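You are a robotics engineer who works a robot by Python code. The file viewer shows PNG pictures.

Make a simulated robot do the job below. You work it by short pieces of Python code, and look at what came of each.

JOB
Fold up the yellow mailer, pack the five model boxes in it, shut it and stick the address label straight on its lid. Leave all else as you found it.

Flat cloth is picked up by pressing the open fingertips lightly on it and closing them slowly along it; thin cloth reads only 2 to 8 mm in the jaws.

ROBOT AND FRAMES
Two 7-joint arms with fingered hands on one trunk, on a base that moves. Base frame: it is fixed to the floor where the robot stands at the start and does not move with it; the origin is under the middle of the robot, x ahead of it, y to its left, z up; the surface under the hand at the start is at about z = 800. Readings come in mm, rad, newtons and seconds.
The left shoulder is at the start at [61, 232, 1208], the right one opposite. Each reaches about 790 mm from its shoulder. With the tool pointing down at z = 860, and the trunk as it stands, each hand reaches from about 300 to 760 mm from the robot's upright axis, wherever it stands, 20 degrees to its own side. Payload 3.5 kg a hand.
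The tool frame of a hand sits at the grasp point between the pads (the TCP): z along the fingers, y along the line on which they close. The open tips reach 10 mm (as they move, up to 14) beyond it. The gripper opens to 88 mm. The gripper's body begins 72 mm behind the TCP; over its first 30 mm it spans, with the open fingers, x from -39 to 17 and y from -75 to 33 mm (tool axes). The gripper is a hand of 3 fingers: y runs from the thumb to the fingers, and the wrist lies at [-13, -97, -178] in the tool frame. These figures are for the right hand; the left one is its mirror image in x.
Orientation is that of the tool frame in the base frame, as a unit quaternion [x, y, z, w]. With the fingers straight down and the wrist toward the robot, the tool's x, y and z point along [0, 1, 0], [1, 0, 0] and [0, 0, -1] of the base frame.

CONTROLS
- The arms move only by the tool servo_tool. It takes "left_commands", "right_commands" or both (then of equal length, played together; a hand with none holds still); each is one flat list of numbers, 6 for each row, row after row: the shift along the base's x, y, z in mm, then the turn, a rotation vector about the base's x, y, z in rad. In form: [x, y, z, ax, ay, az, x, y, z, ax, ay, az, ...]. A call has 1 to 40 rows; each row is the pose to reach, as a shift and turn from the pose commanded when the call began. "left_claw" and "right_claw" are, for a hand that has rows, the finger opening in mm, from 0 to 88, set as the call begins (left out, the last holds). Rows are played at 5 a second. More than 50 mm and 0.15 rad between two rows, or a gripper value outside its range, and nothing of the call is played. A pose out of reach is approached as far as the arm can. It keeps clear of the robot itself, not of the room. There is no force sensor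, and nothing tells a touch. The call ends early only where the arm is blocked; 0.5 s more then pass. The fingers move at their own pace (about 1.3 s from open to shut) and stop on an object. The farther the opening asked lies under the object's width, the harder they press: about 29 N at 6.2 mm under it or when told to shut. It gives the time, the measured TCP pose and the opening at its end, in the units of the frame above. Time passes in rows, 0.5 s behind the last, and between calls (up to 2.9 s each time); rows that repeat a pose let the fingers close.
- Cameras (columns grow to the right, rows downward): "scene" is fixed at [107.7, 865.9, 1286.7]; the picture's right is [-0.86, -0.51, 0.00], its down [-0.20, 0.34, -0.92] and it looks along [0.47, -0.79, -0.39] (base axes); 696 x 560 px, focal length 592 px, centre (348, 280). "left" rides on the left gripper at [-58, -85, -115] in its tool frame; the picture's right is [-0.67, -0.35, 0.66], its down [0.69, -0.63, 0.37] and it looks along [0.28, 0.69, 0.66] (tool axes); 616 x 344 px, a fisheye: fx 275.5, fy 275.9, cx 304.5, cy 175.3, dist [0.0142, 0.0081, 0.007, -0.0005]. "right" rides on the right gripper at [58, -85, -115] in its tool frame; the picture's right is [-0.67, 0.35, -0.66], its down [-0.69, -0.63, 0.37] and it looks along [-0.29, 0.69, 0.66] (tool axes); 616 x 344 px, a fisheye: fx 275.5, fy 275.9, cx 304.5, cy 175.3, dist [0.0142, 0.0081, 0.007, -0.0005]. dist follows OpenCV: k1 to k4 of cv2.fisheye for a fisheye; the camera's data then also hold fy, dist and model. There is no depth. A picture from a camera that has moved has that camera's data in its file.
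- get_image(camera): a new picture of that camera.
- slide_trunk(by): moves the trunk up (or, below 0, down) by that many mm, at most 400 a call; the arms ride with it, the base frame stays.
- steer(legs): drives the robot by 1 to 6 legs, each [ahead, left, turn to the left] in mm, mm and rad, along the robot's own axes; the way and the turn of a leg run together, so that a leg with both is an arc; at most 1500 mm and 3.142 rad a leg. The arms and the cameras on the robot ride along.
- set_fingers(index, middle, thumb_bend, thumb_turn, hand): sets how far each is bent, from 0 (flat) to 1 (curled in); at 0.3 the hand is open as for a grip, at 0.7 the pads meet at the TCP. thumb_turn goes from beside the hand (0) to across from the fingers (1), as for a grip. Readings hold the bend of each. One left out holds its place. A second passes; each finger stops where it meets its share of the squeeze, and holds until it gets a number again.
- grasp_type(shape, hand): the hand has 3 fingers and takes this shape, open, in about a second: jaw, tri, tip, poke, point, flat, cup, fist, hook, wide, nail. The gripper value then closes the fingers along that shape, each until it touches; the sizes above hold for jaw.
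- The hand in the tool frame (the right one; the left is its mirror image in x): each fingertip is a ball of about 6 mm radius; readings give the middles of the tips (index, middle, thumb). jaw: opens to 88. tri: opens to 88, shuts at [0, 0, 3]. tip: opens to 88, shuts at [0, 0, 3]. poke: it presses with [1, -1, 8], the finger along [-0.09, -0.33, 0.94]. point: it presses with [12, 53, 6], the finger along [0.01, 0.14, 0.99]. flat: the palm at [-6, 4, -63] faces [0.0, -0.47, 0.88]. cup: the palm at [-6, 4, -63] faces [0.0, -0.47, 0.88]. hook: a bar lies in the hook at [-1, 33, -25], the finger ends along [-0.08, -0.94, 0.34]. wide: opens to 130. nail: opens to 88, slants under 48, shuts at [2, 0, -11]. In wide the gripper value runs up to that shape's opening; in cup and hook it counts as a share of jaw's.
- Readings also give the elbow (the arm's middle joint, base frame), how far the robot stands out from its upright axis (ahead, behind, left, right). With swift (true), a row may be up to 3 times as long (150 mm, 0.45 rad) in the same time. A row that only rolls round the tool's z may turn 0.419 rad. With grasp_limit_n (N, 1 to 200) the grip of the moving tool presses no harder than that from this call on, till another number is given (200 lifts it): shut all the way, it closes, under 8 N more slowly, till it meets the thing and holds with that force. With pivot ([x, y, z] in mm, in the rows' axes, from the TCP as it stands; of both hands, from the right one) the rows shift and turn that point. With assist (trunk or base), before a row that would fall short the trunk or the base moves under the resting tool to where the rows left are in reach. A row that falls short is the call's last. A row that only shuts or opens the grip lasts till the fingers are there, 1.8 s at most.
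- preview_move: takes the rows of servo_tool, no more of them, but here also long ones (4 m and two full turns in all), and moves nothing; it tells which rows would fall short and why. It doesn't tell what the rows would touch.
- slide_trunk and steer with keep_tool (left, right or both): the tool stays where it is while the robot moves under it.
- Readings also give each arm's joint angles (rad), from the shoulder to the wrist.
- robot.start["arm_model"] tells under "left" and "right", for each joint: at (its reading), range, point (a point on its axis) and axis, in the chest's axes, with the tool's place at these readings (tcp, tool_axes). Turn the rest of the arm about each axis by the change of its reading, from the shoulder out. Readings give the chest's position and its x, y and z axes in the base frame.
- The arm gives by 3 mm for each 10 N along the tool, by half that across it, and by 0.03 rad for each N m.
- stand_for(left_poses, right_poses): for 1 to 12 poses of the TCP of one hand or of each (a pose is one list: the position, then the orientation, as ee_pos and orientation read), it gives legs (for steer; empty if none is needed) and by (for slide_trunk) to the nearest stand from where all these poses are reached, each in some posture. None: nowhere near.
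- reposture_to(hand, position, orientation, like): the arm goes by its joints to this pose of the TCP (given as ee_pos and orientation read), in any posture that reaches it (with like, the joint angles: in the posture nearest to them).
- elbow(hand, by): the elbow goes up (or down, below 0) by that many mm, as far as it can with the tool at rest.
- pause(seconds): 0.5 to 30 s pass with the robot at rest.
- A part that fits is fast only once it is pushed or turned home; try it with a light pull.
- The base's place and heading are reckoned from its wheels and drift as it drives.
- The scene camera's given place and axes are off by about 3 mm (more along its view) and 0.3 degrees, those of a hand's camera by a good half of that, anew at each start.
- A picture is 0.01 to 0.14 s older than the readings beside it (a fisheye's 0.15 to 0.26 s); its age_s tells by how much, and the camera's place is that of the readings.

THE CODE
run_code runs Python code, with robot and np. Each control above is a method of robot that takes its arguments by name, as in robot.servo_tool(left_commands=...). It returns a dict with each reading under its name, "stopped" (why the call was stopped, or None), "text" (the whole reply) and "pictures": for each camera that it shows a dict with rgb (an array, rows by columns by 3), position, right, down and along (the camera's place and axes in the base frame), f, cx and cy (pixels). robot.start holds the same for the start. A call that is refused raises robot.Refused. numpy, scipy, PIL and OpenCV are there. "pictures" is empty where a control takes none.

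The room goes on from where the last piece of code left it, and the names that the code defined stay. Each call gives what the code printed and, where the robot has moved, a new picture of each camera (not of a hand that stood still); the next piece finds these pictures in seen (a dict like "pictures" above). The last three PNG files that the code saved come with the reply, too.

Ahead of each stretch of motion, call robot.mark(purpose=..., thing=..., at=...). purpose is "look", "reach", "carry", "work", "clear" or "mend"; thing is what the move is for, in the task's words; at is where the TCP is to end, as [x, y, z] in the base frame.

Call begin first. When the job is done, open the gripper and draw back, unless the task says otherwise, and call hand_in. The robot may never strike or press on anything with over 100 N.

Request:
begin()

```text
The code runs in /workdir/runs/start0.
clock: 0.0
left_ee_pos: [465.1, -49.5, 1094.4]
left_orientation: [0.707, 0.707, 0.001, -0.001]
left_grip_width: 87.6
left_shape: jaw
left_bend: [0.3, 0.3, 0.3, 0.97]
left_fingertips: [[-4.6, 48.8, 1.8], [9.4, 50.2, 2.1], [-0.4, -49.5, 0.7]]
left_joint angles: [2.065, 0.588, -1.538, 1.799, -2.316, 1.635, -1.92]
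left_elbow: [336.3, 246.6, 1331.6]
right_ee_pos: [305.2, -440.5, 1017.4]
right_orientation: [0.707, 0.707, 0.0, -0.001]
right_grip_width: 87.8
right_shape: jaw
right_bend: [0.3, 0.3, 0.3, 0.97]
right_fingertips: [[4.7, 50.0, 1.8], [-9.3, 50.9, 3.0], [-0.4, -49.8, 0.6]]
right_joint angles: [0.384, 2.55, -0.991, 2.409, 0.251, -0.014, 1.894]
right_elbow: [22.0, -429.9, 1419.1]
trunk travel left (down, up): [-260.0, 194.0]
robot x, y, heading: [-1.4, 4.1, 0.002]
stands out: [529.0, 230.0, 311.0, 516.0]
chest position: [2.7, -1.8, 1184.4]
chest axes: [[0.9947, 0.0002, -0.1029], [0.0, 1.0, 0.0015], [0.1029, -0.0015, 0.9947]]
at 0 s; pictures: scene, right, left
```

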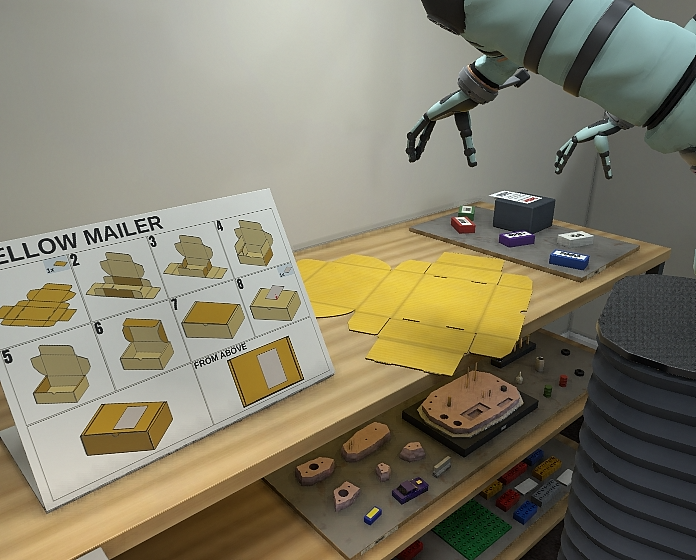

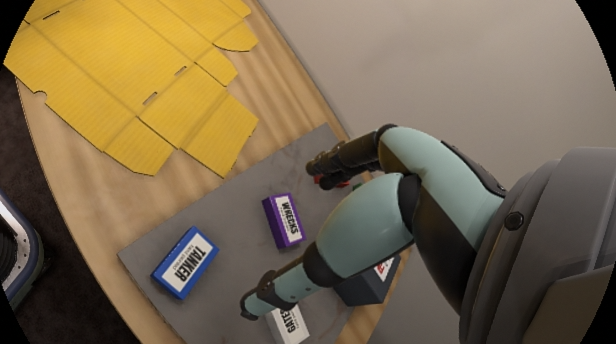

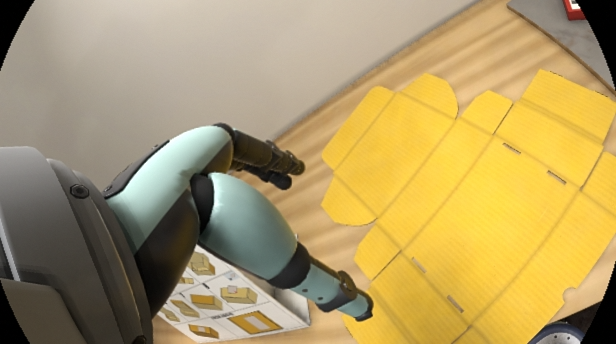

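```python
import numpy as np, cv2, json
from PIL import Image
s=robot.start
print(s.keys())
for k,v in s.items():
    if k not in('pictures','text'): print(k, v if k!='arm_model' else json.dumps(v))
for c,p in s['pictures'].items():
    print(c,{k:(v if k!='rgb' else v.shape) for k,v in p.items()})
def save(name,rgb,box=None,sc=3):
    a=rgb if box is None else rgb[box[1]:box[3],box[0]:box[2]]
    Image.fromarray(cv2.resize(np.ascontiguousarray(a),None,fx=sc,fy=sc,interpolation=cv2.INTER_CUBIC)).save(name)
P0=s['pictures']
save('a.png',P0['scene']['rgb'],(0,180,350,520),4)
save('b.png',P0['scene']['rgb'],(290,170,680,390),4)
save('c.png',P0['left']['rgb'],(300,0,616,344),4)
```

```text
dict_keys(['stopped', 'text', 'clock', 'left_ee_pos', 'left_orientation', 'left_grip_width', 'left_shape', 'left_bend', 'left_fingertips', 'left_joint angles', 'left_elbow', 'right_ee_pos', 'right_orientation', 'right_grip_width', 'right_shape', 'right_bend', 'right_fingertips', 'right_joint angles', 'right_elbow', 'trunk travel left (down, up)', 'robot x, y, heading', 'stands out', 'chest position', 'chest axes', 'pictures', 'arm_model'])
stopped None
clock 0.0
left_ee_pos [465.1, -49.5, 1094.4]
left_orientation [0.707, 0.707, 0.001, -0.001]
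left_grip_width 87.6
left_shape jaw
left_bend [0.3, 0.3, 0.3, 0.97]
left_fingertips [[-4.6, 48.8, 1.8], [9.4, 50.2, 2.1], [-0.4, -49.5, 0.7]]
left_joint angles [2.065, 0.588, -1.538, 1.799, -2.316, 1.635, -1.92]
left_elbow [336.3, 246.6, 1331.6]
right_ee_pos [305.2, -440.5, 1017.4]
right_orientation [0.707, 0.707, 0.0, -0.001]
right_grip_width 87.8
right_shape jaw
right_bend [0.3, 0.3, 0.3, 0.97]
right_fingertips [[4.7, 50.0, 1.8], [-9.3, 50.9, 3.0], [-0.4, -49.8, 0.6]]
right_joint angles [0.384, 2.55, -0.991, 2.409, 0.251, -0.014, 1.894]
right_elbow [22.0, -429.9, 1419.1]
trunk travel left (down, up) [-260.0, 194.0]
robot x, y, heading [-1.4, 4.1, 0.002]
stands out [529.0, 230.0, 311.0, 516.0]
chest position [2.7, -1.8, 1184.4]
chest axes [[0.9947, 0.0002, -0.1029], [0.0, 1.0, 0.0015], [0.1029, -0.0015, 0.9947]]
arm_model {"left": {"at": [2.06455, 0.58853, -1.53781, 1.80031, -2.31658, 1.63537, -1.91969], "range": [[-1.15192, 2.96706], [-0.40143, 2.56563], [-2.56563, 2.56563], [0.03491, 2.51327], [-2.86234, 2.86234], [-2.86234, 2.86234], [-3.00197, 3.00197]], "point": [[37.5, 174.8, 0.8], [55.0, 233.5, 28.7], [131.2, 246.0, 75.7], [315.7, 247.3, 181.6], [344.3, 156.1, 173.5], [351.4, -32.5, 126.9], [389.0, -32.6, 86.7]], "axis": [[0.0005, -0.9558, -0.2941], [-0.4757, -0.2589, 0.8406], [-0.8431, -0.1381, -0.5196], [0.4837, 0.2272, -0.8452], [-0.0368, 0.9702, 0.2397], [0.2535, 0.2978, 0.9204], [-0.6824, 0.0016, 0.7309]], "slides": [false, false, false, false, false, false, false], "tcp": [466.5, -45.6, -39.7], "tool_axes": [[0.0002, 1.0, -0.0019], [0.9945, 0.0, 0.1051], [0.1051, -0.002, -0.9945]]}, "right": {"at": [0.38345, 2.5494, -0.99047, 2.40943, 0.25185, -0.01326, 1.89403], "range": [[-1.15192, 2.96706], [-0.40143, 2.56563], [-2.56563, 2.56563], [0.03491, 2.51327], [-2.86234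, 2.86234], [-2.86234, 2.86234], [-3.00197, 3.00197]], "point": [[37.4, -171.3, 1.3], [44.9, -238.2, 2.8], [23.5, -289.8, 73.8], [-4.6, -427.9, 233.1], [69.1, -451.3, 176.4], [201.0, -449.4, 33.7], [238.5, -449.5, -6.6]], "axis": [[-0.0007, -0.9549, 0.2969], [-0.9267, -0.1109, -0.3591], [-0.2365, -0.5705, 0.7865], [0.6148, 0.5389, 0.5758], [0.6789, 0.0099, -0.7342], [0.9418, 0.2752, 0.1933], [0.6816, -0.001, -0.7318]], "slides": [false, false, false, false, false, false, false], "tcp": [315.9, -436.9, -133.2], "tool_axes": [[0.0001, 1.0, -0.0013], [0.9946, 0.0001, 0.1039], [0.1039, -0.0013, -0.9946]]}}
scene {'position': array([ 107.7,  865.9, 1286.7]), 'right': array([-0.8601, -0.5101,  0.    ]), 'down': array([-0.1986,  0.335 , -0.9211]), 'along': array([ 0.4698, -0.7922, -0.3894]), 'f': 591.5, 'cx': 348.0, 'cy': 280.0, 'age_s': 0.063, 'rgb': (560, 696, 3)}
right {'position': array([ 220. , -382.7, 1131.8]), 'right': array([ 0.3503, -0.6707,  0.6537]), 'down': array([-0.6292, -0.6856, -0.3662]), 'along': array([ 0.6938, -0.2831, -0.6622]), 'f': 275.5, 'cx': 304.5, 'cy': 175.3, 'fy': 275.9, 'dist': array([ 0.0142,  0.0081,  0.007 , -0.0005]), 'model': 'fisheye', 'age_s': 0.2, 'rgb': (344, 616, 3)}
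left {'position': array([ 378.5, -106.2, 1210.7]), 'right': array([-0.3498, -0.6678, -0.657 ]), 'down': array([-0.6284,  0.6874, -0.3641]), 'along': array([ 0.6949,  0.2854, -0.6601]), 'f': 275.5, 'cx': 304.5, 'cy': 175.3, 'fy': 275.9, 'dist': array([ 0.0142,  0.0081,  0.007 , -0.0005]), 'model': 'fisheye', 'age_s': 0.196, 'rgb': (344, 616, 3)}
at 0 s; pictures: a.png, b.png, c.png
```

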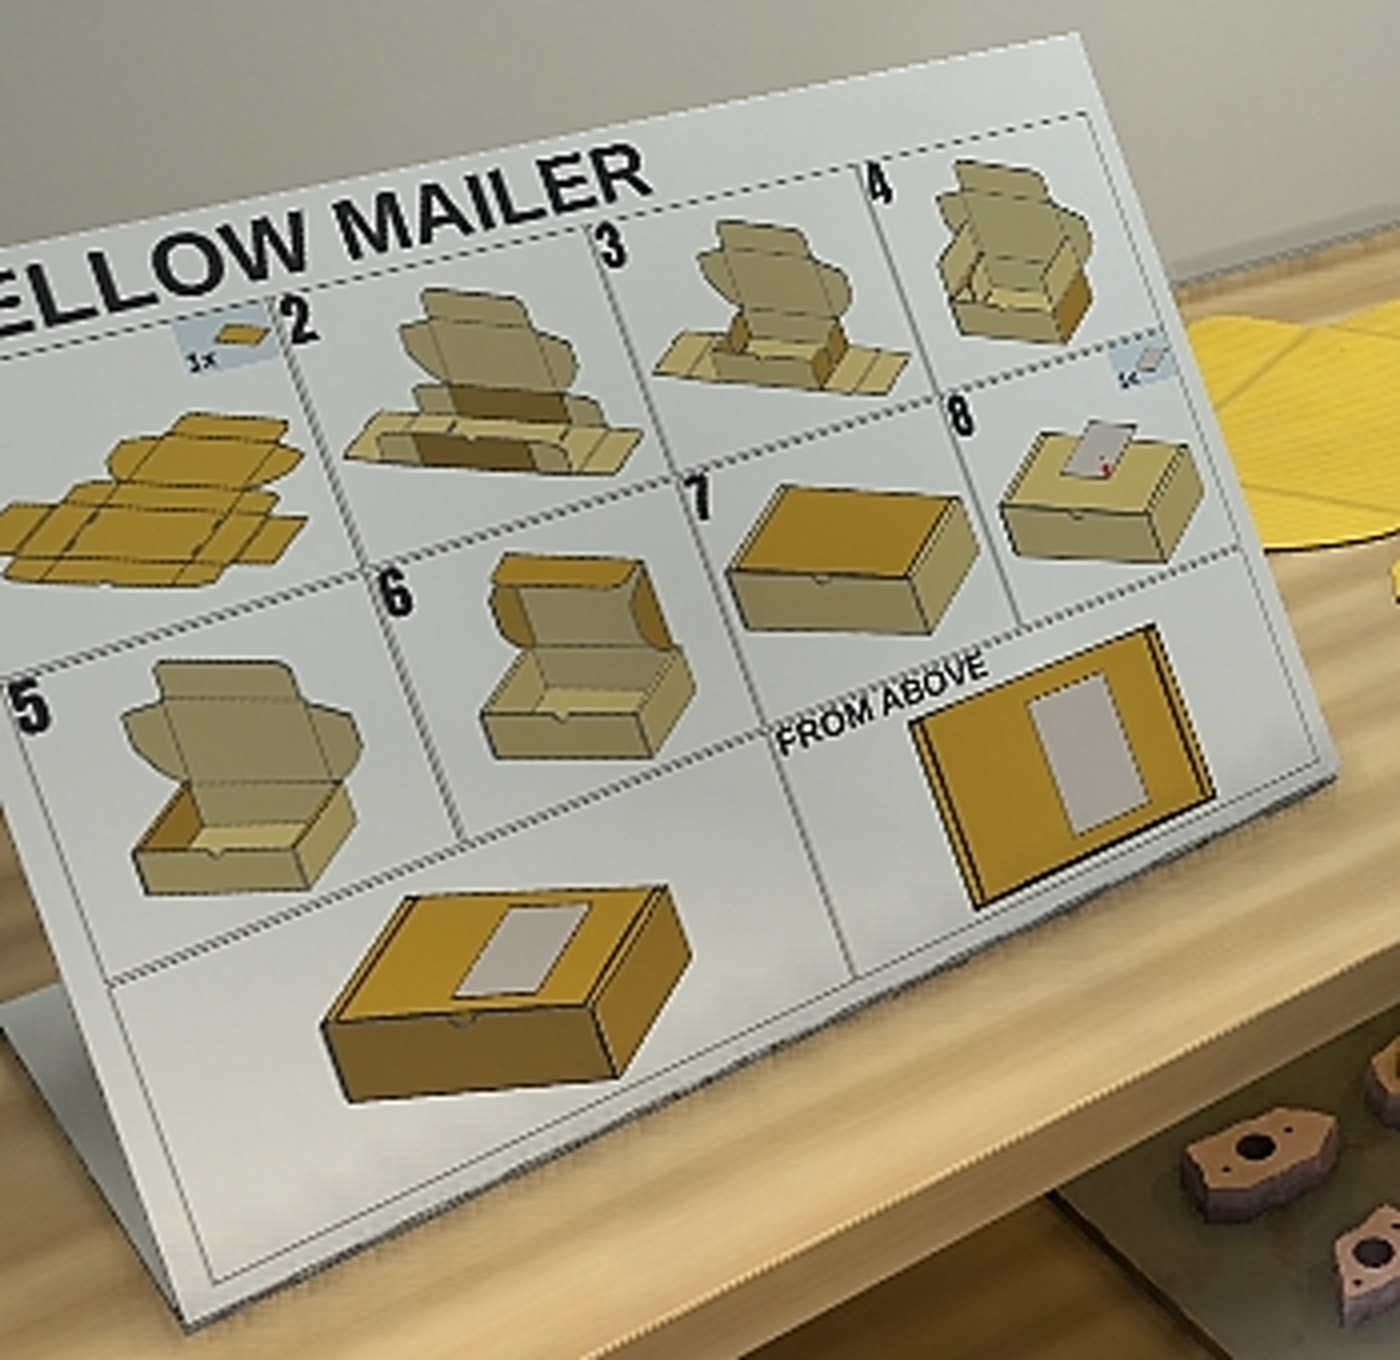

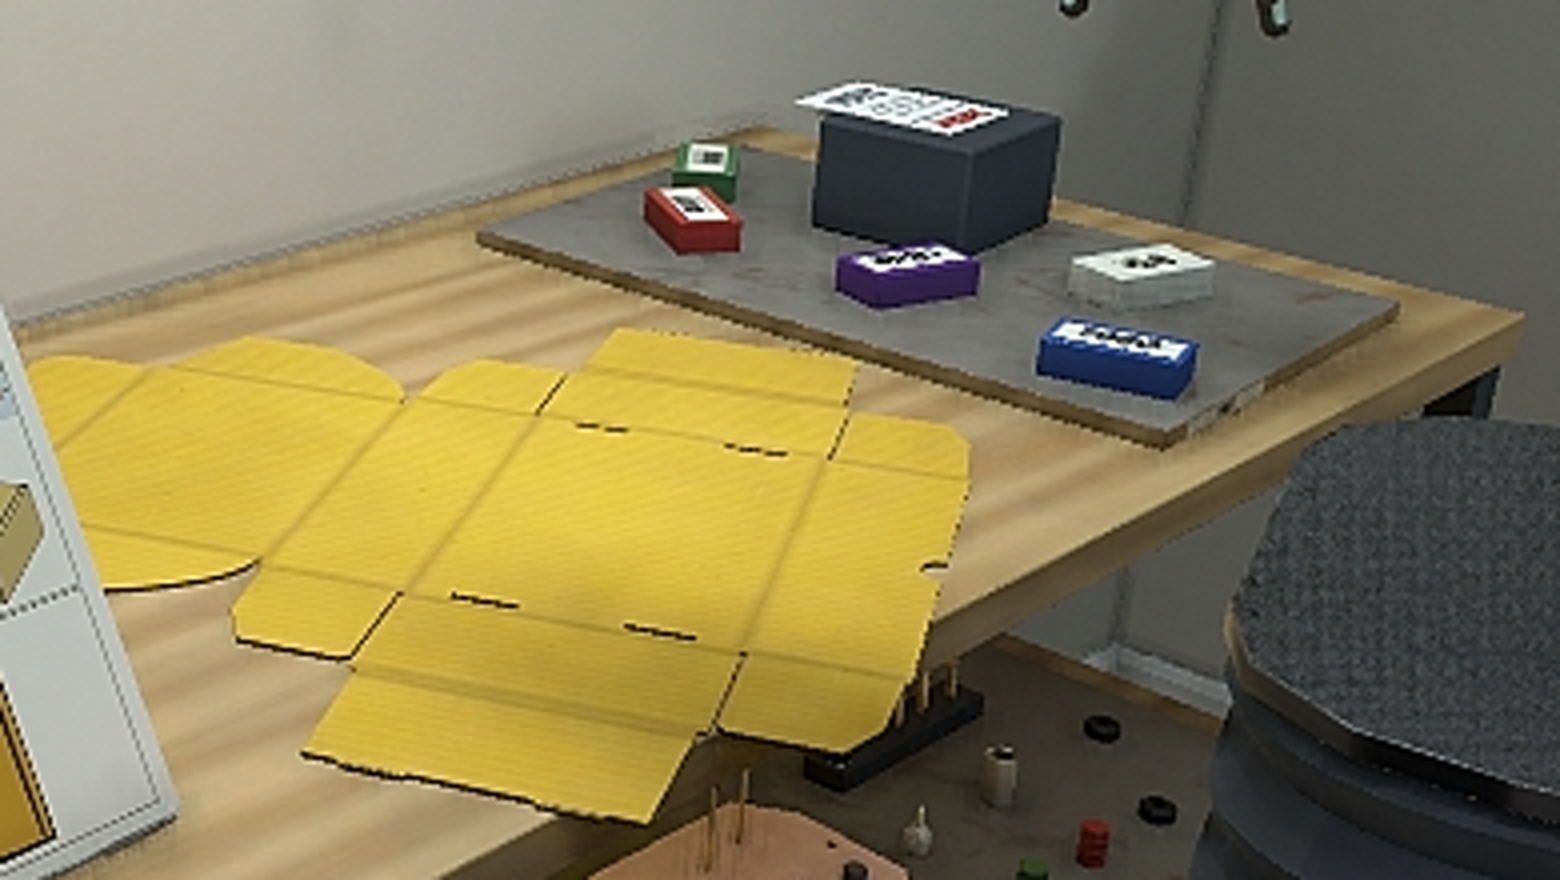

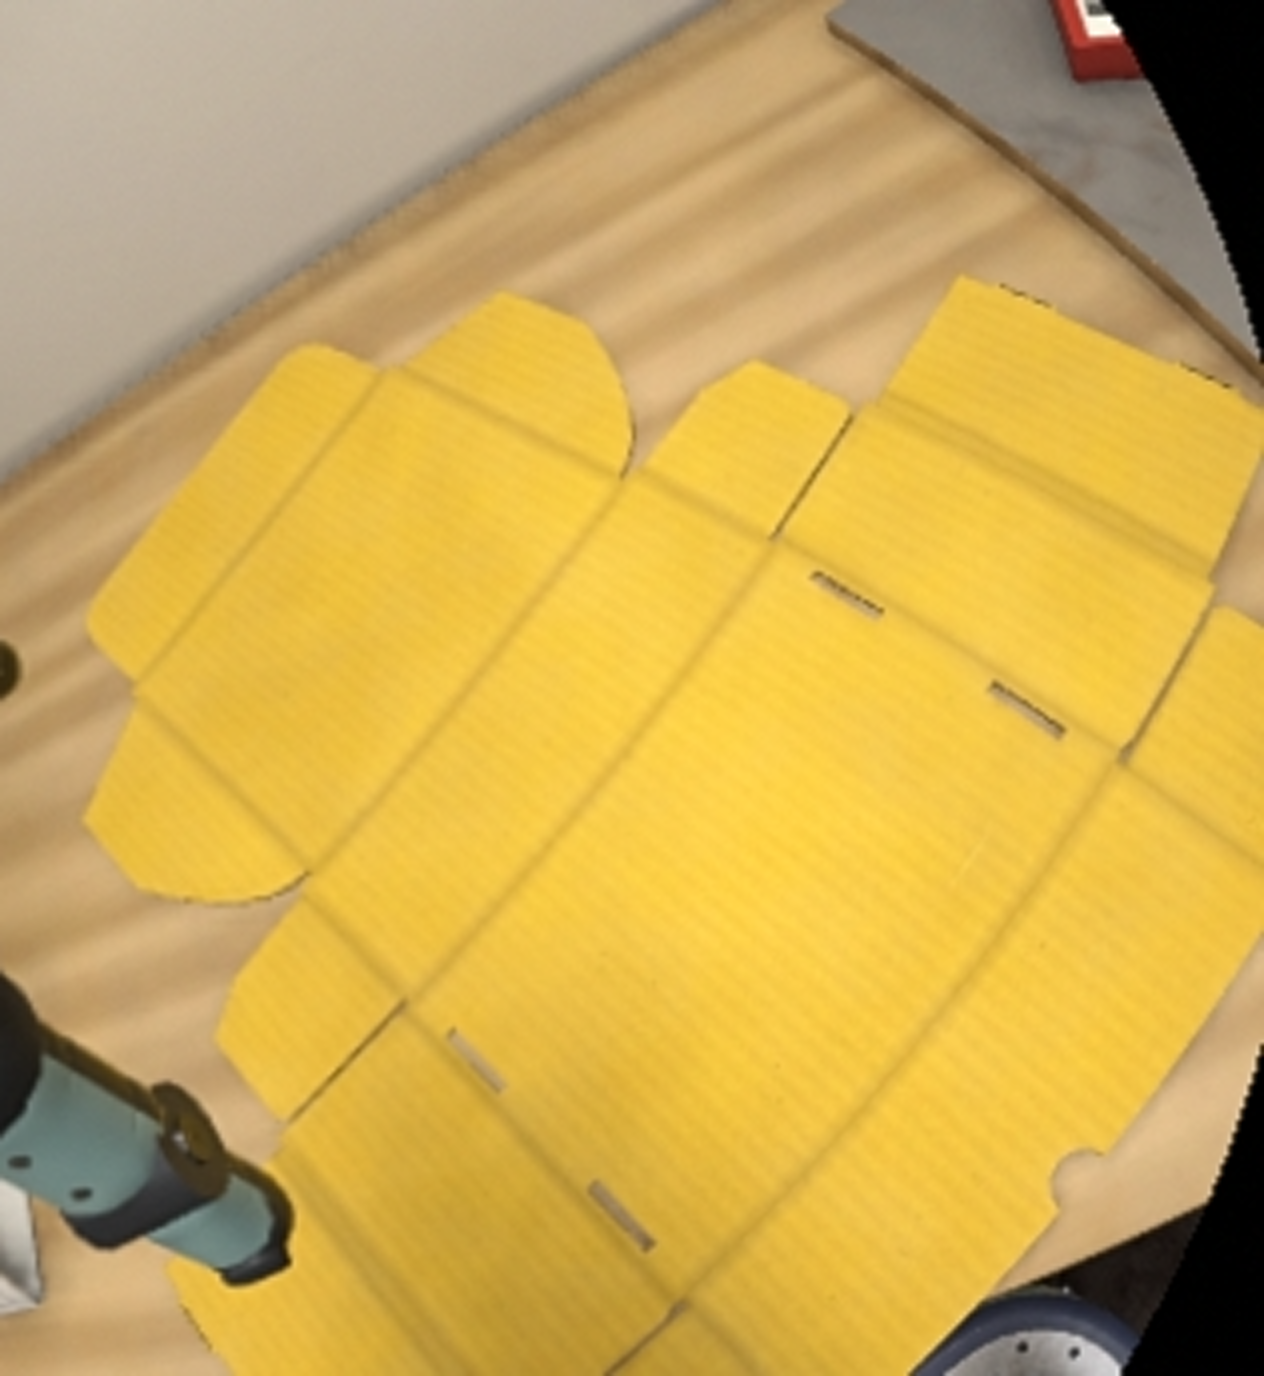

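```python
from scipy.spatial.transform import Rotation as Rot
from scipy.optimize import least_squares
def proj(p,X):
    X=np.asarray(X,float); d=X-p['position']
    x=d@p['right']; y=d@p['down']; z=d@p['along']
    if p.get('model')=='fisheye':
        r=np.hypot(x,y); th=np.arctan2(r,z); k=p['dist']
        td=th*(1+k[0]*th**2+k[1]*th**4+k[2]*th**6+k[3]*th**8)
        s=td/np.maximum(r,1e-9)
        return np.stack([p['cx']+p['f']*x*s,p['cy']+p['fy']*y*s],-1)
    z=np.where(z>1,z,1e-3)
    return np.stack([p['cx']+p['f']*x/z,p['cy']+p['f']*y/z],-1)
def ray(p,uv):
    u,v=uv
    if p.get('model')=='fisheye':
        a=(u-p['cx'])/p['f']; b=(v-p['cy'])/p['fy']; td=np.hypot(a,b); k=p['dist']; th=td
        for _ in range(20): th=td/(1+k[0]*th**2+k[1]*th**4+k[2]*th**6+k[3]*th**8)
        s=np.sin(th)/max(td,1e-9); d=a*s*p['right']+b*s*p['down']+np.cos(th)*p['along']
    else:
        d=(u-p['cx'])/p['f']*p['right']+(v-p['cy'])/p['f']*p['down']+p['along']
    return d/np.linalg.norm(d)
def hit(p,uv,z):
    d=ray(p,uv); return p['position']+d*(z-p['position'][2])/d[2]
def tri(obs):
    A=np.zeros((3,3));b=np.zeros(3)
    for p,uv in obs:
        d=ray(p,uv);M=np.eye(3)-np.outer(d,d);A+=M;b+=M@p['position']
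    X=np.linalg.solve(A,b)
    return X,[np.round(proj(p,X)-uv,1) for p,uv in obs]
def top(p,z,xr,yr,sc=2,grid=50):
    xs=np.arange(xr[1],xr[0],-1/sc); ys=np.arange(yr[1],yr[0],-1/sc)
    Y,X=np.meshgrid(ys,xs); uv=proj(p,np.stack([X,Y,np.full_like(X,z)],-1)).astype(np.float32)
    im=cv2.remap(p['rgb'],uv[...,0],uv[...,1],cv2.INTER_CUBIC)
    if grid:
        for x in range(int(np.ceil(xr[0]/grid)*grid),int(xr[1]),grid):
            r=int((xr[1]-x)*sc); cv2.line(im,(0,r),(12,r),(255,0,0),1); cv2.putText(im,str(x),(14,r+4),0,0.45,(255,0,0),1)
            for y in range(int(np.ceil(yr[0]/grid)*grid),int(yr[1]),grid):
                c=int((yr[1]-y)*sc); cv2.drawMarker(im,(c,r),(0,0,255),cv2.MARKER_CROSS,7,1)
        for y in range(int(np.ceil(yr[0]/grid)*grid),int(yr[1]),grid):
            c=int((yr[1]-y)*sc); cv2.putText(im,str(y),(c-14,14),0,0.45,(255,0,0),1)
    return im
def sv(n,im): Image.fromarray(im).save(n)
sv('a.png',top(P0['scene'],802,(250,950),(-750,450),1.3))
sv('b.png',top(P0['left'],802,(250,950),(-750,450),1.3))
sv('c.png',top(P0['right'],802,(250,950),(-750,450),1.3))
L=lambda u,v:(300+(u+.5)/4-.5,(v+.5)/4-.5)
S=lambda u,v:(290+(u+.5)/4-.5,170+(v+.5)/4-.5)
for a,b in [((775,540),(538,414)),((1123,762),(830,460)),((405,1000),(402,592)),((683,1305),(745,653)),((960,275),(617,327)),((625,478),(403,400)),((385,370),(158,367)),((310,875),(258,563))]:
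    print(tri([(P0['left'],L(*a)),(P0['scene'],S(*b))]))
```

```text
(array([ 570.68236684, -244.0134931 ,  798.35110431]), [array([-1.3, -0.8]), array([1.1, 0.5])])
(array([ 413.77002755, -265.90412117,  798.39601853]), [array([-2.3, -1.2]), array([1.8, 0.1])])
(array([536.15950031, -10.65174141, 799.84067396]), [array([-0.7, -0.6]), array([0.7, 0.4])])
(array([378.82169865, -32.70835004, 801.15455614]), [array([-1.5, -1.3]), array([1.7, 0.2])])
(array([ 587.24396843, -398.80930082,  796.7195809 ]), [array([-1.5, -0.8]), array([1.2, 0.4])])
(array([ 643.48575915, -225.61340648,  797.51670243]), [array([-1.3, -0.9]), array([1.1, 0.7])])
(array([ 788.74263754, -197.88923283,  799.22618863]), [array([-0., -0.]), array([ 0., -0.])])
(array([610.1166349 ,  -6.8395079 , 797.53917985]), [array([-0.8, -0.7]), array([0.8, 0.5])])
at 0 s; pictures: a.png, b.png, c.png
```

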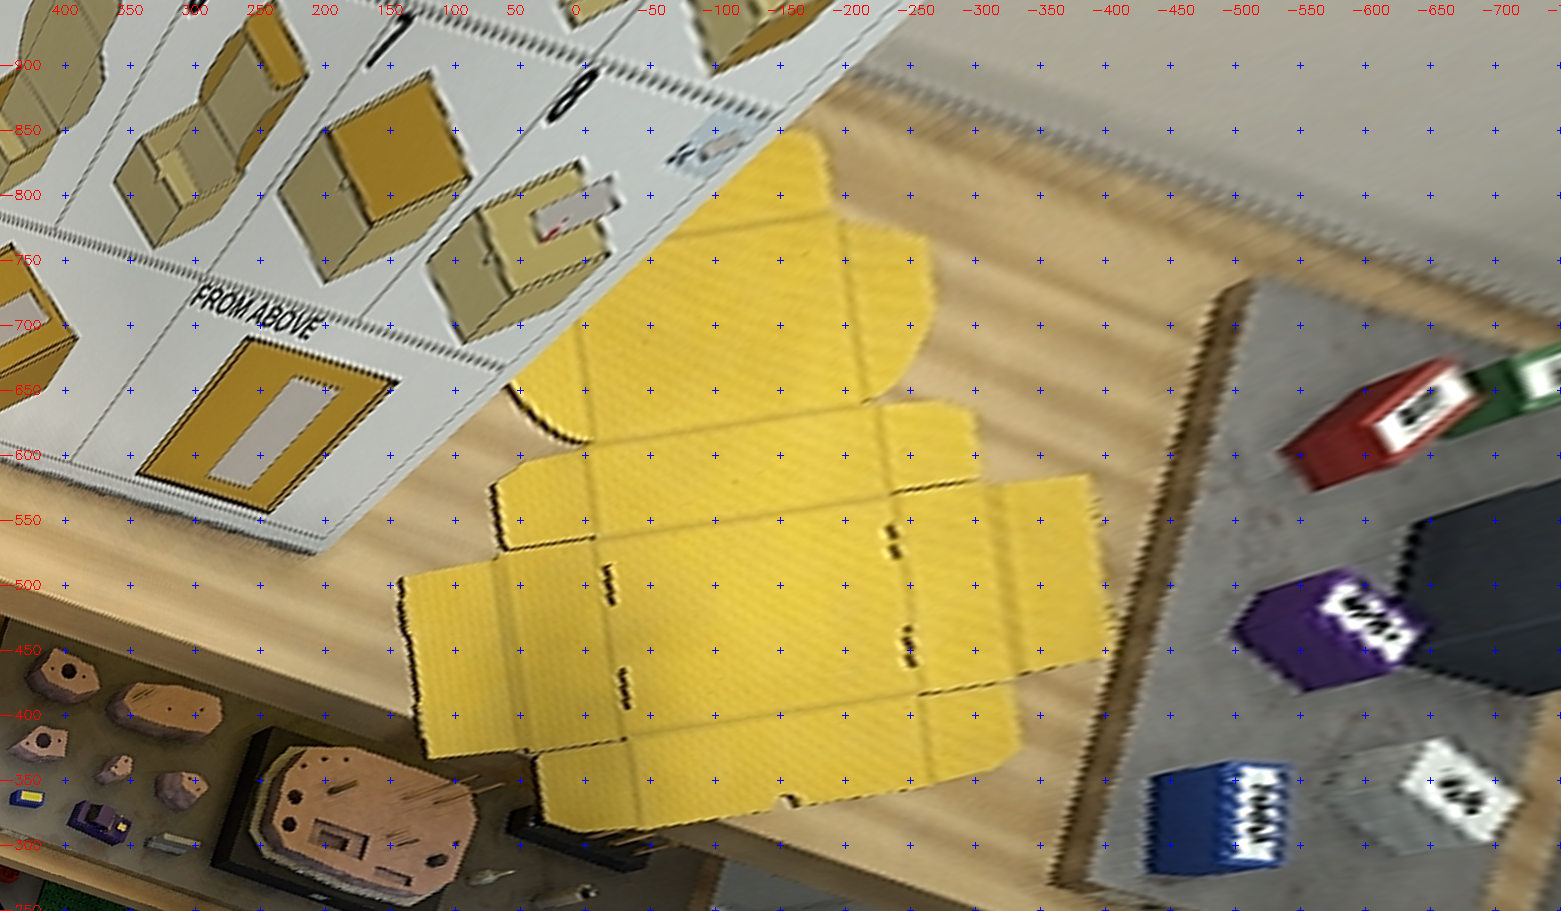

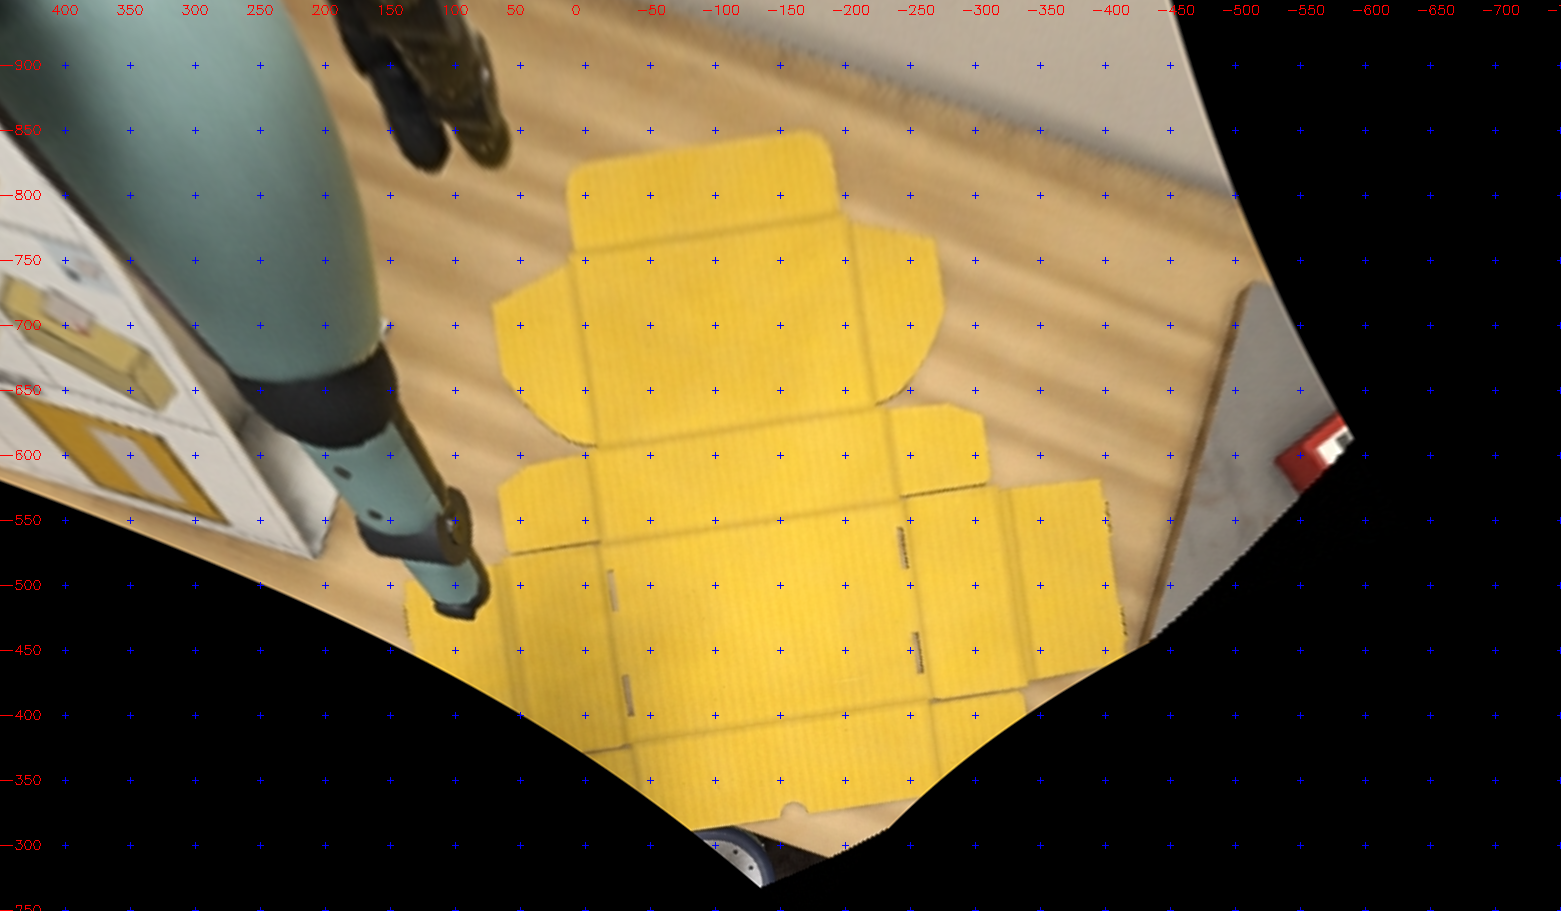

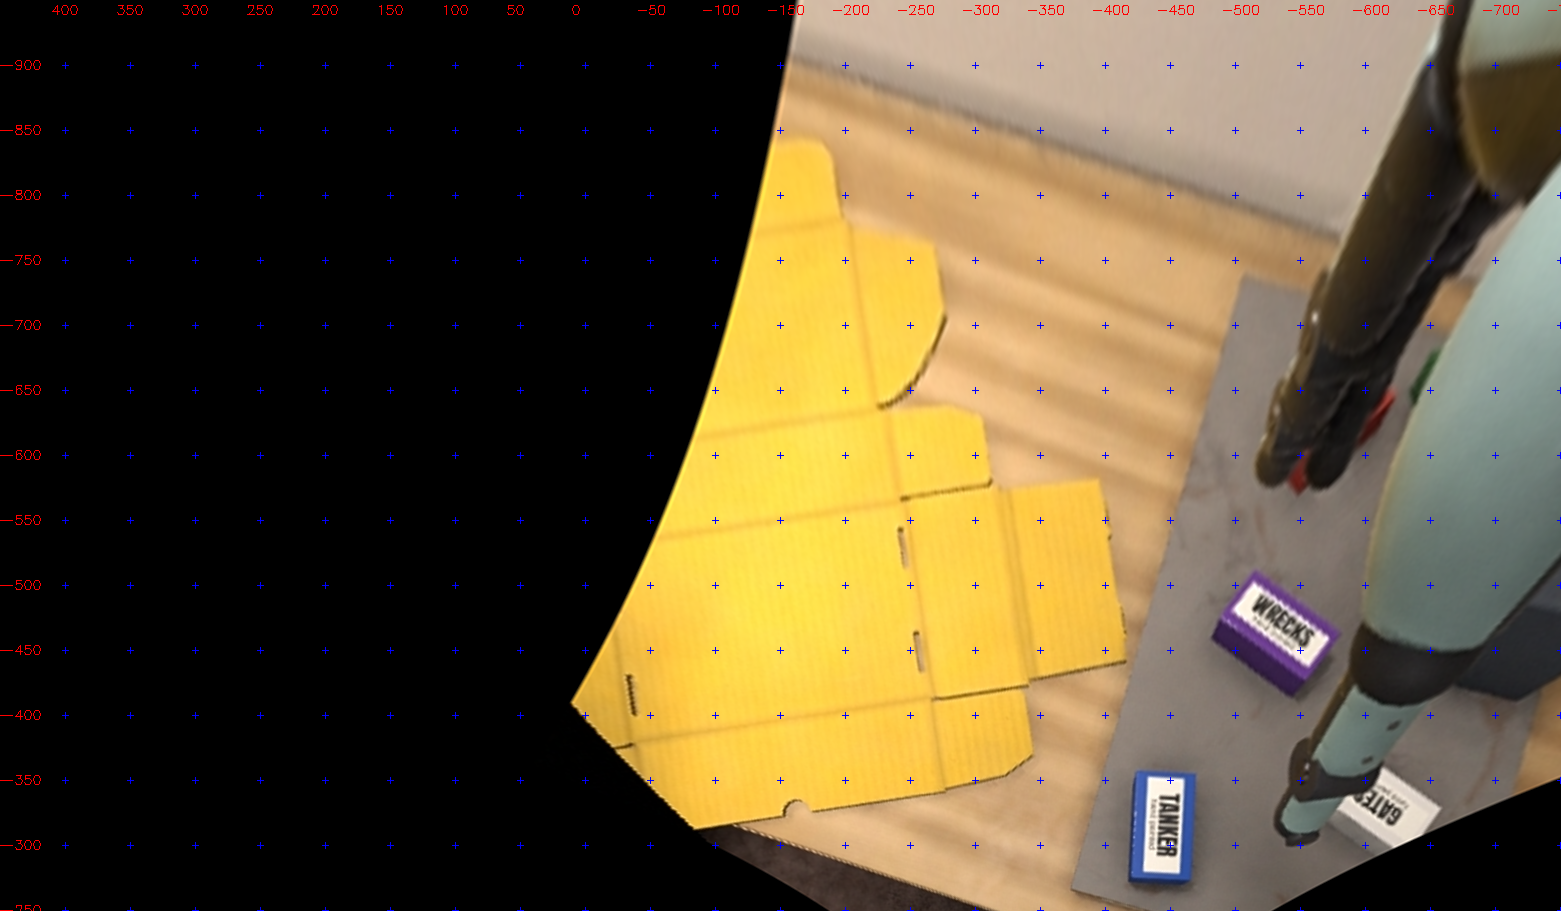

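```python
class Fr:
    def __init__(s,x,y,a,z=800): s.o=np.array([x,y,z],float); s.a=a; s.R=Rot.from_euler('z',a).as_matrix()
    def w(s,*p):
        p=np.array(p[0] if len(p)==1 else p,float); return s.o+p@s.R.T
    def l(s,P): return (np.asarray(P,float)-s.o)@s.R
def topf(p,F,z,ur,vr,sc=2,grid=25):
    us=np.arange(ur[1],ur[0],-1/sc); vs=np.arange(vr[1],vr[0],-1/sc)
    V,U=np.meshgrid(vs,us); uv=proj(p,F.w(np.stack([U,V,np.full_like(U,z)],-1))).astype(np.float32)
    im=cv2.remap(p['rgb'],uv[...,0],uv[...,1],cv2.INTER_CUBIC)
    if grid:
        for x in range(int(np.ceil(ur[0]/grid)*grid),int(ur[1]),grid):
            r=int((ur[1]-x)*sc); cv2.putText(im,str(x),(2,r+4),0,0.4,(255,0,0),1)
            for y in range(int(np.ceil(vr[0]/grid)*grid),int(vr[1]),grid):
                c=int((vr[1]-y)*sc); cv2.drawMarker(im,(c,r),(0,0,255),cv2.MARKER_CROSS,5,1)
        for y in range(int(np.ceil(vr[0]/grid)*grid),int(vr[1]),grid):
            c=int((vr[1]-y)*sc); cv2.putText(im,str(y),(c-14,12),0,0.4,(255,0,0),1)
    return im
B=Fr(472.5,-139.5,np.radians(8.3))
def avg(cam,n=8):
    ps=[robot.get_image(camera=cam)['pictures'][cam] for _ in range(n)]
    p=dict(ps[0]); p['rgb']=np.mean([q['rgb'] for q in ps],0).round().astype(np.uint8); return p
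A0={c:avg(c,6) for c in('scene','left','right')}
for n,c in zip('abc',('left','right','scene')):
    sv(n+'.png',topf(A0[c],B,3,(-180,400),(-300,300),2.4))
```

```text
at 0 s; pictures: a.png, b.png, c.png
```

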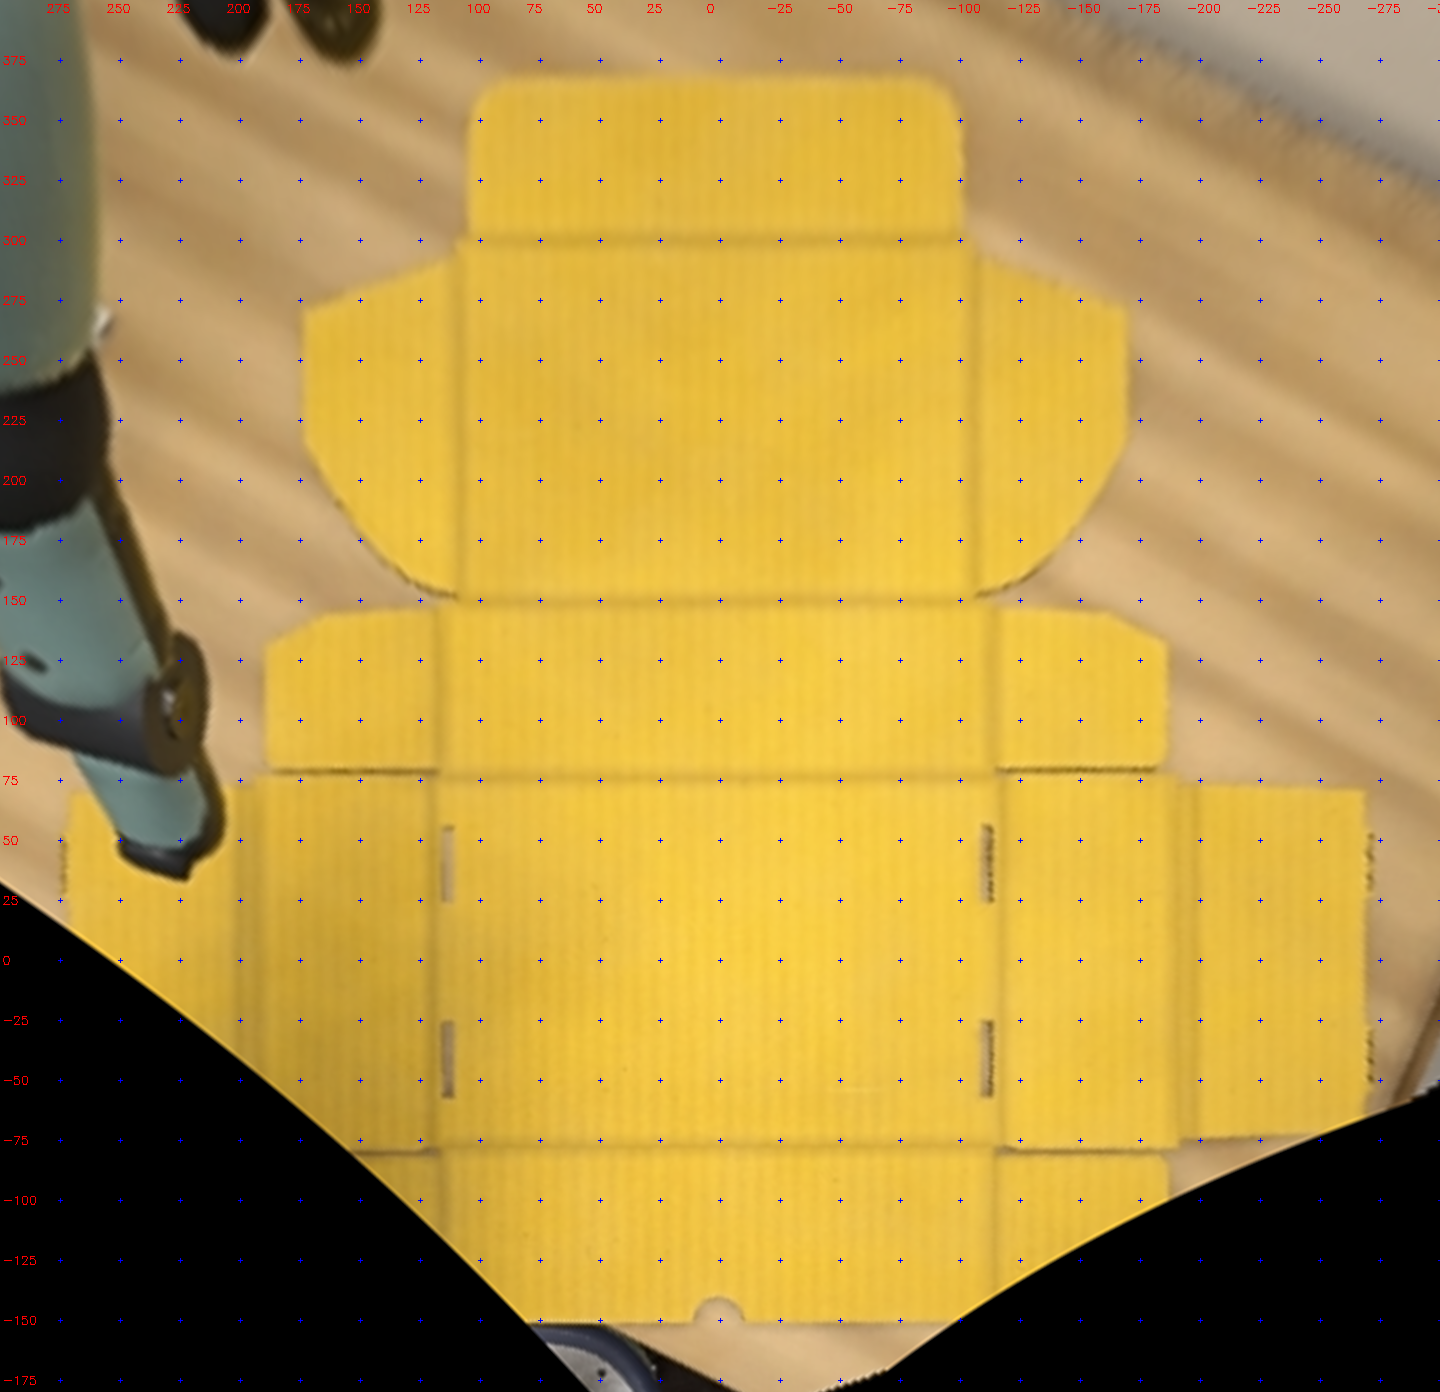

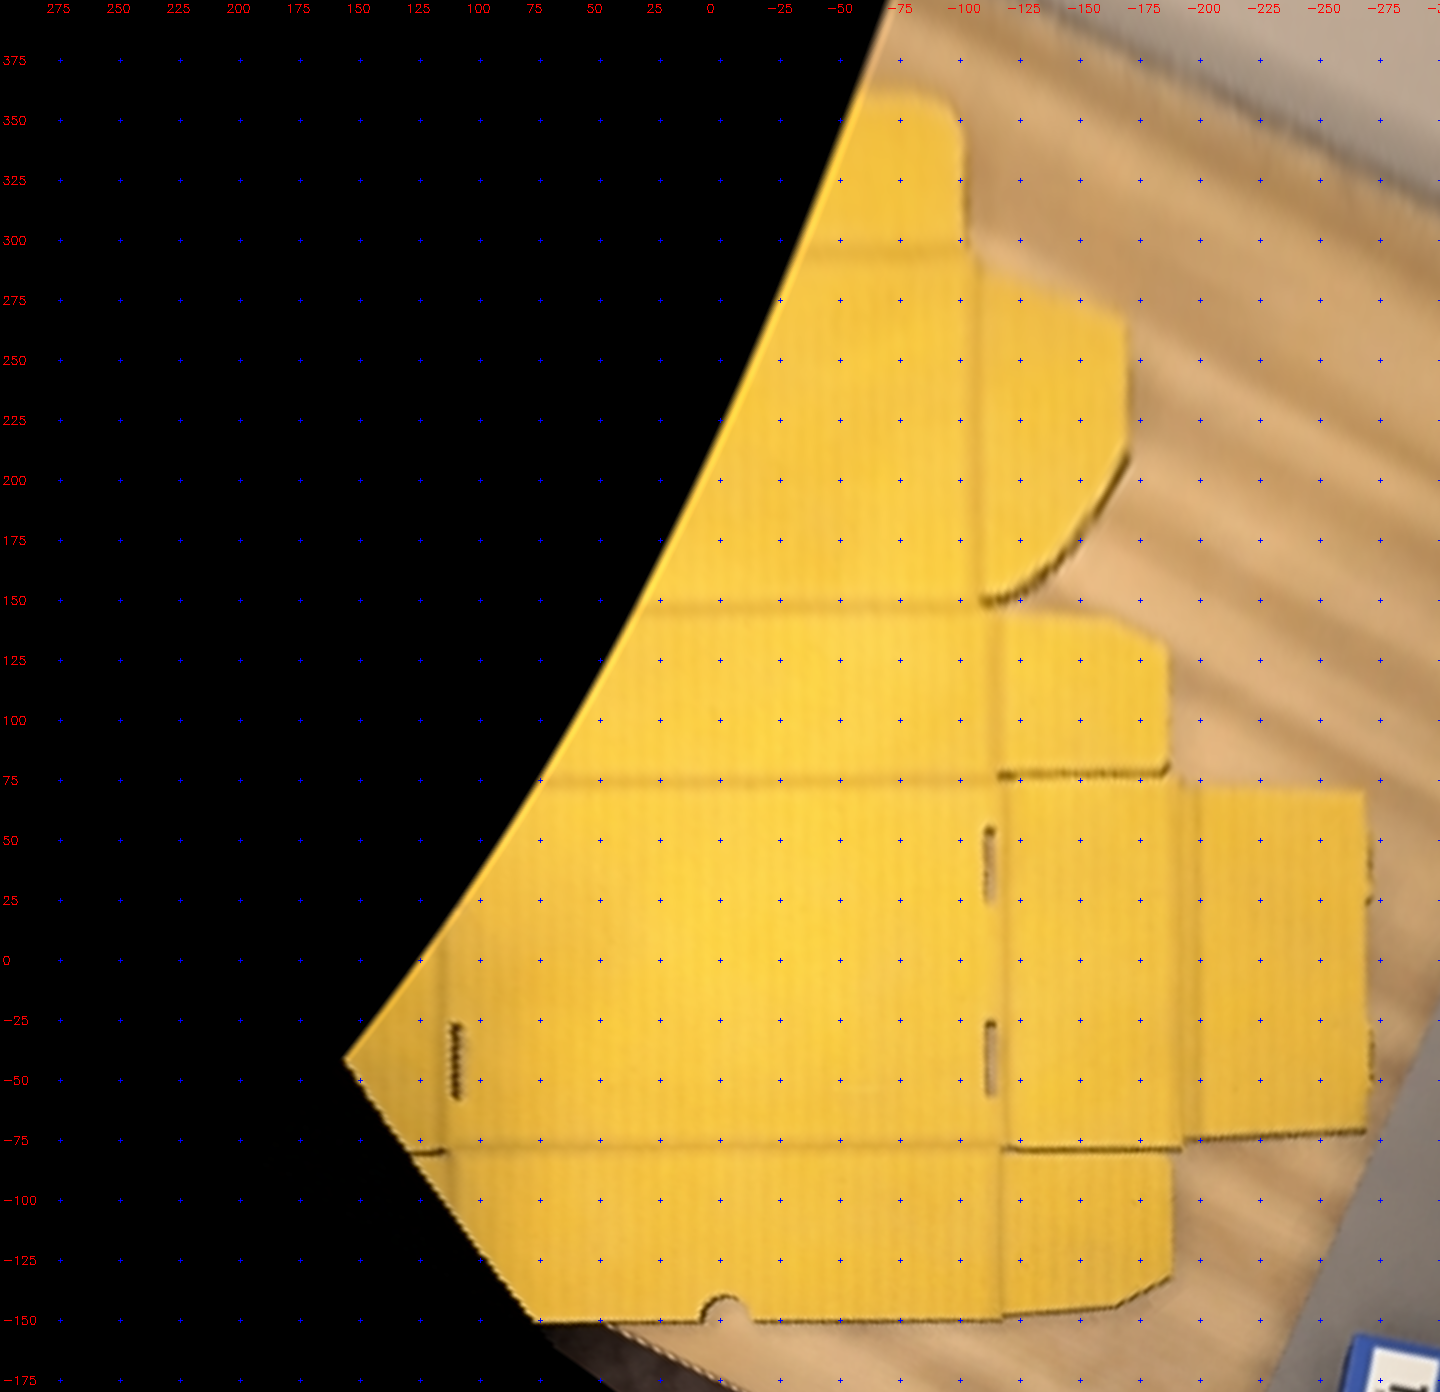

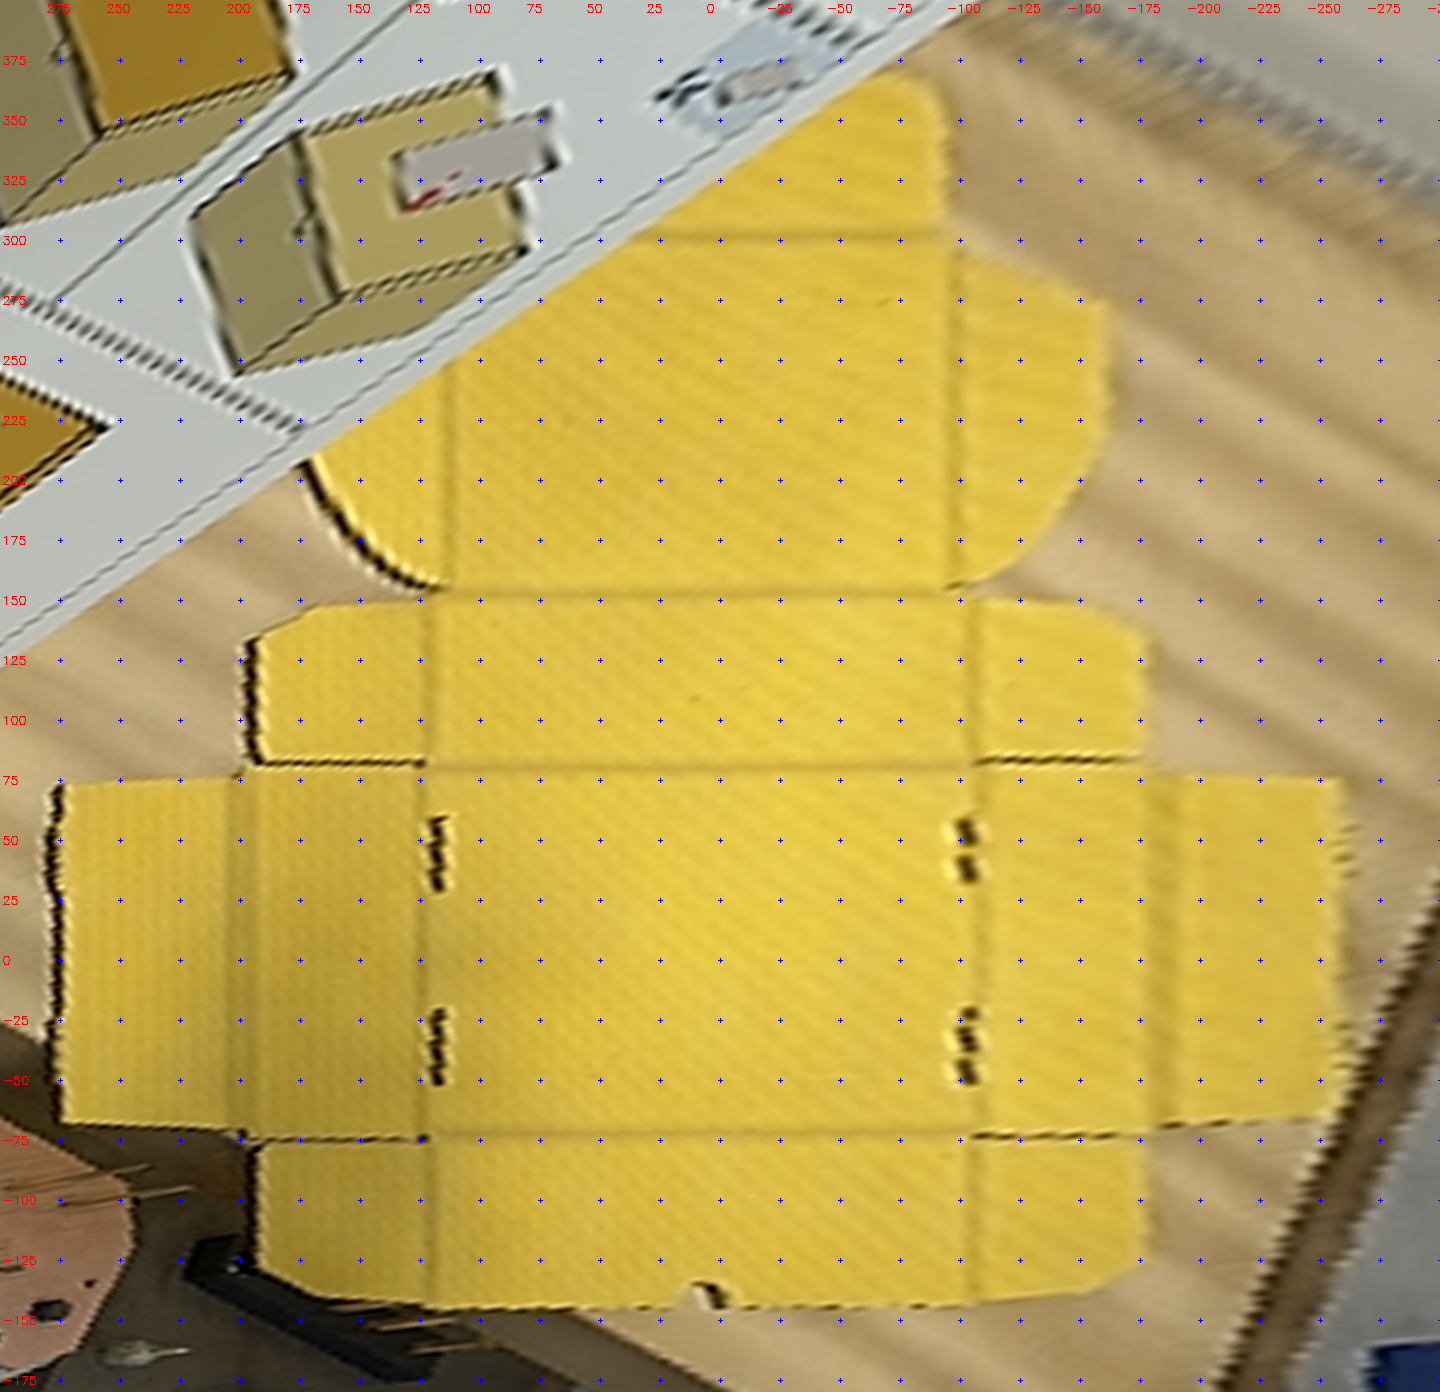

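```python
save('a.png',A0['scene']['rgb'],(390,20,640,200),6)
save('b.png',A0['left']['rgb'],(60,100,400,344),4)
save('c.png',A0['right']['rgb'],(200,100,540,344),4)
```

```text
at 0 s; pictures: a.png, b.png, c.png
```

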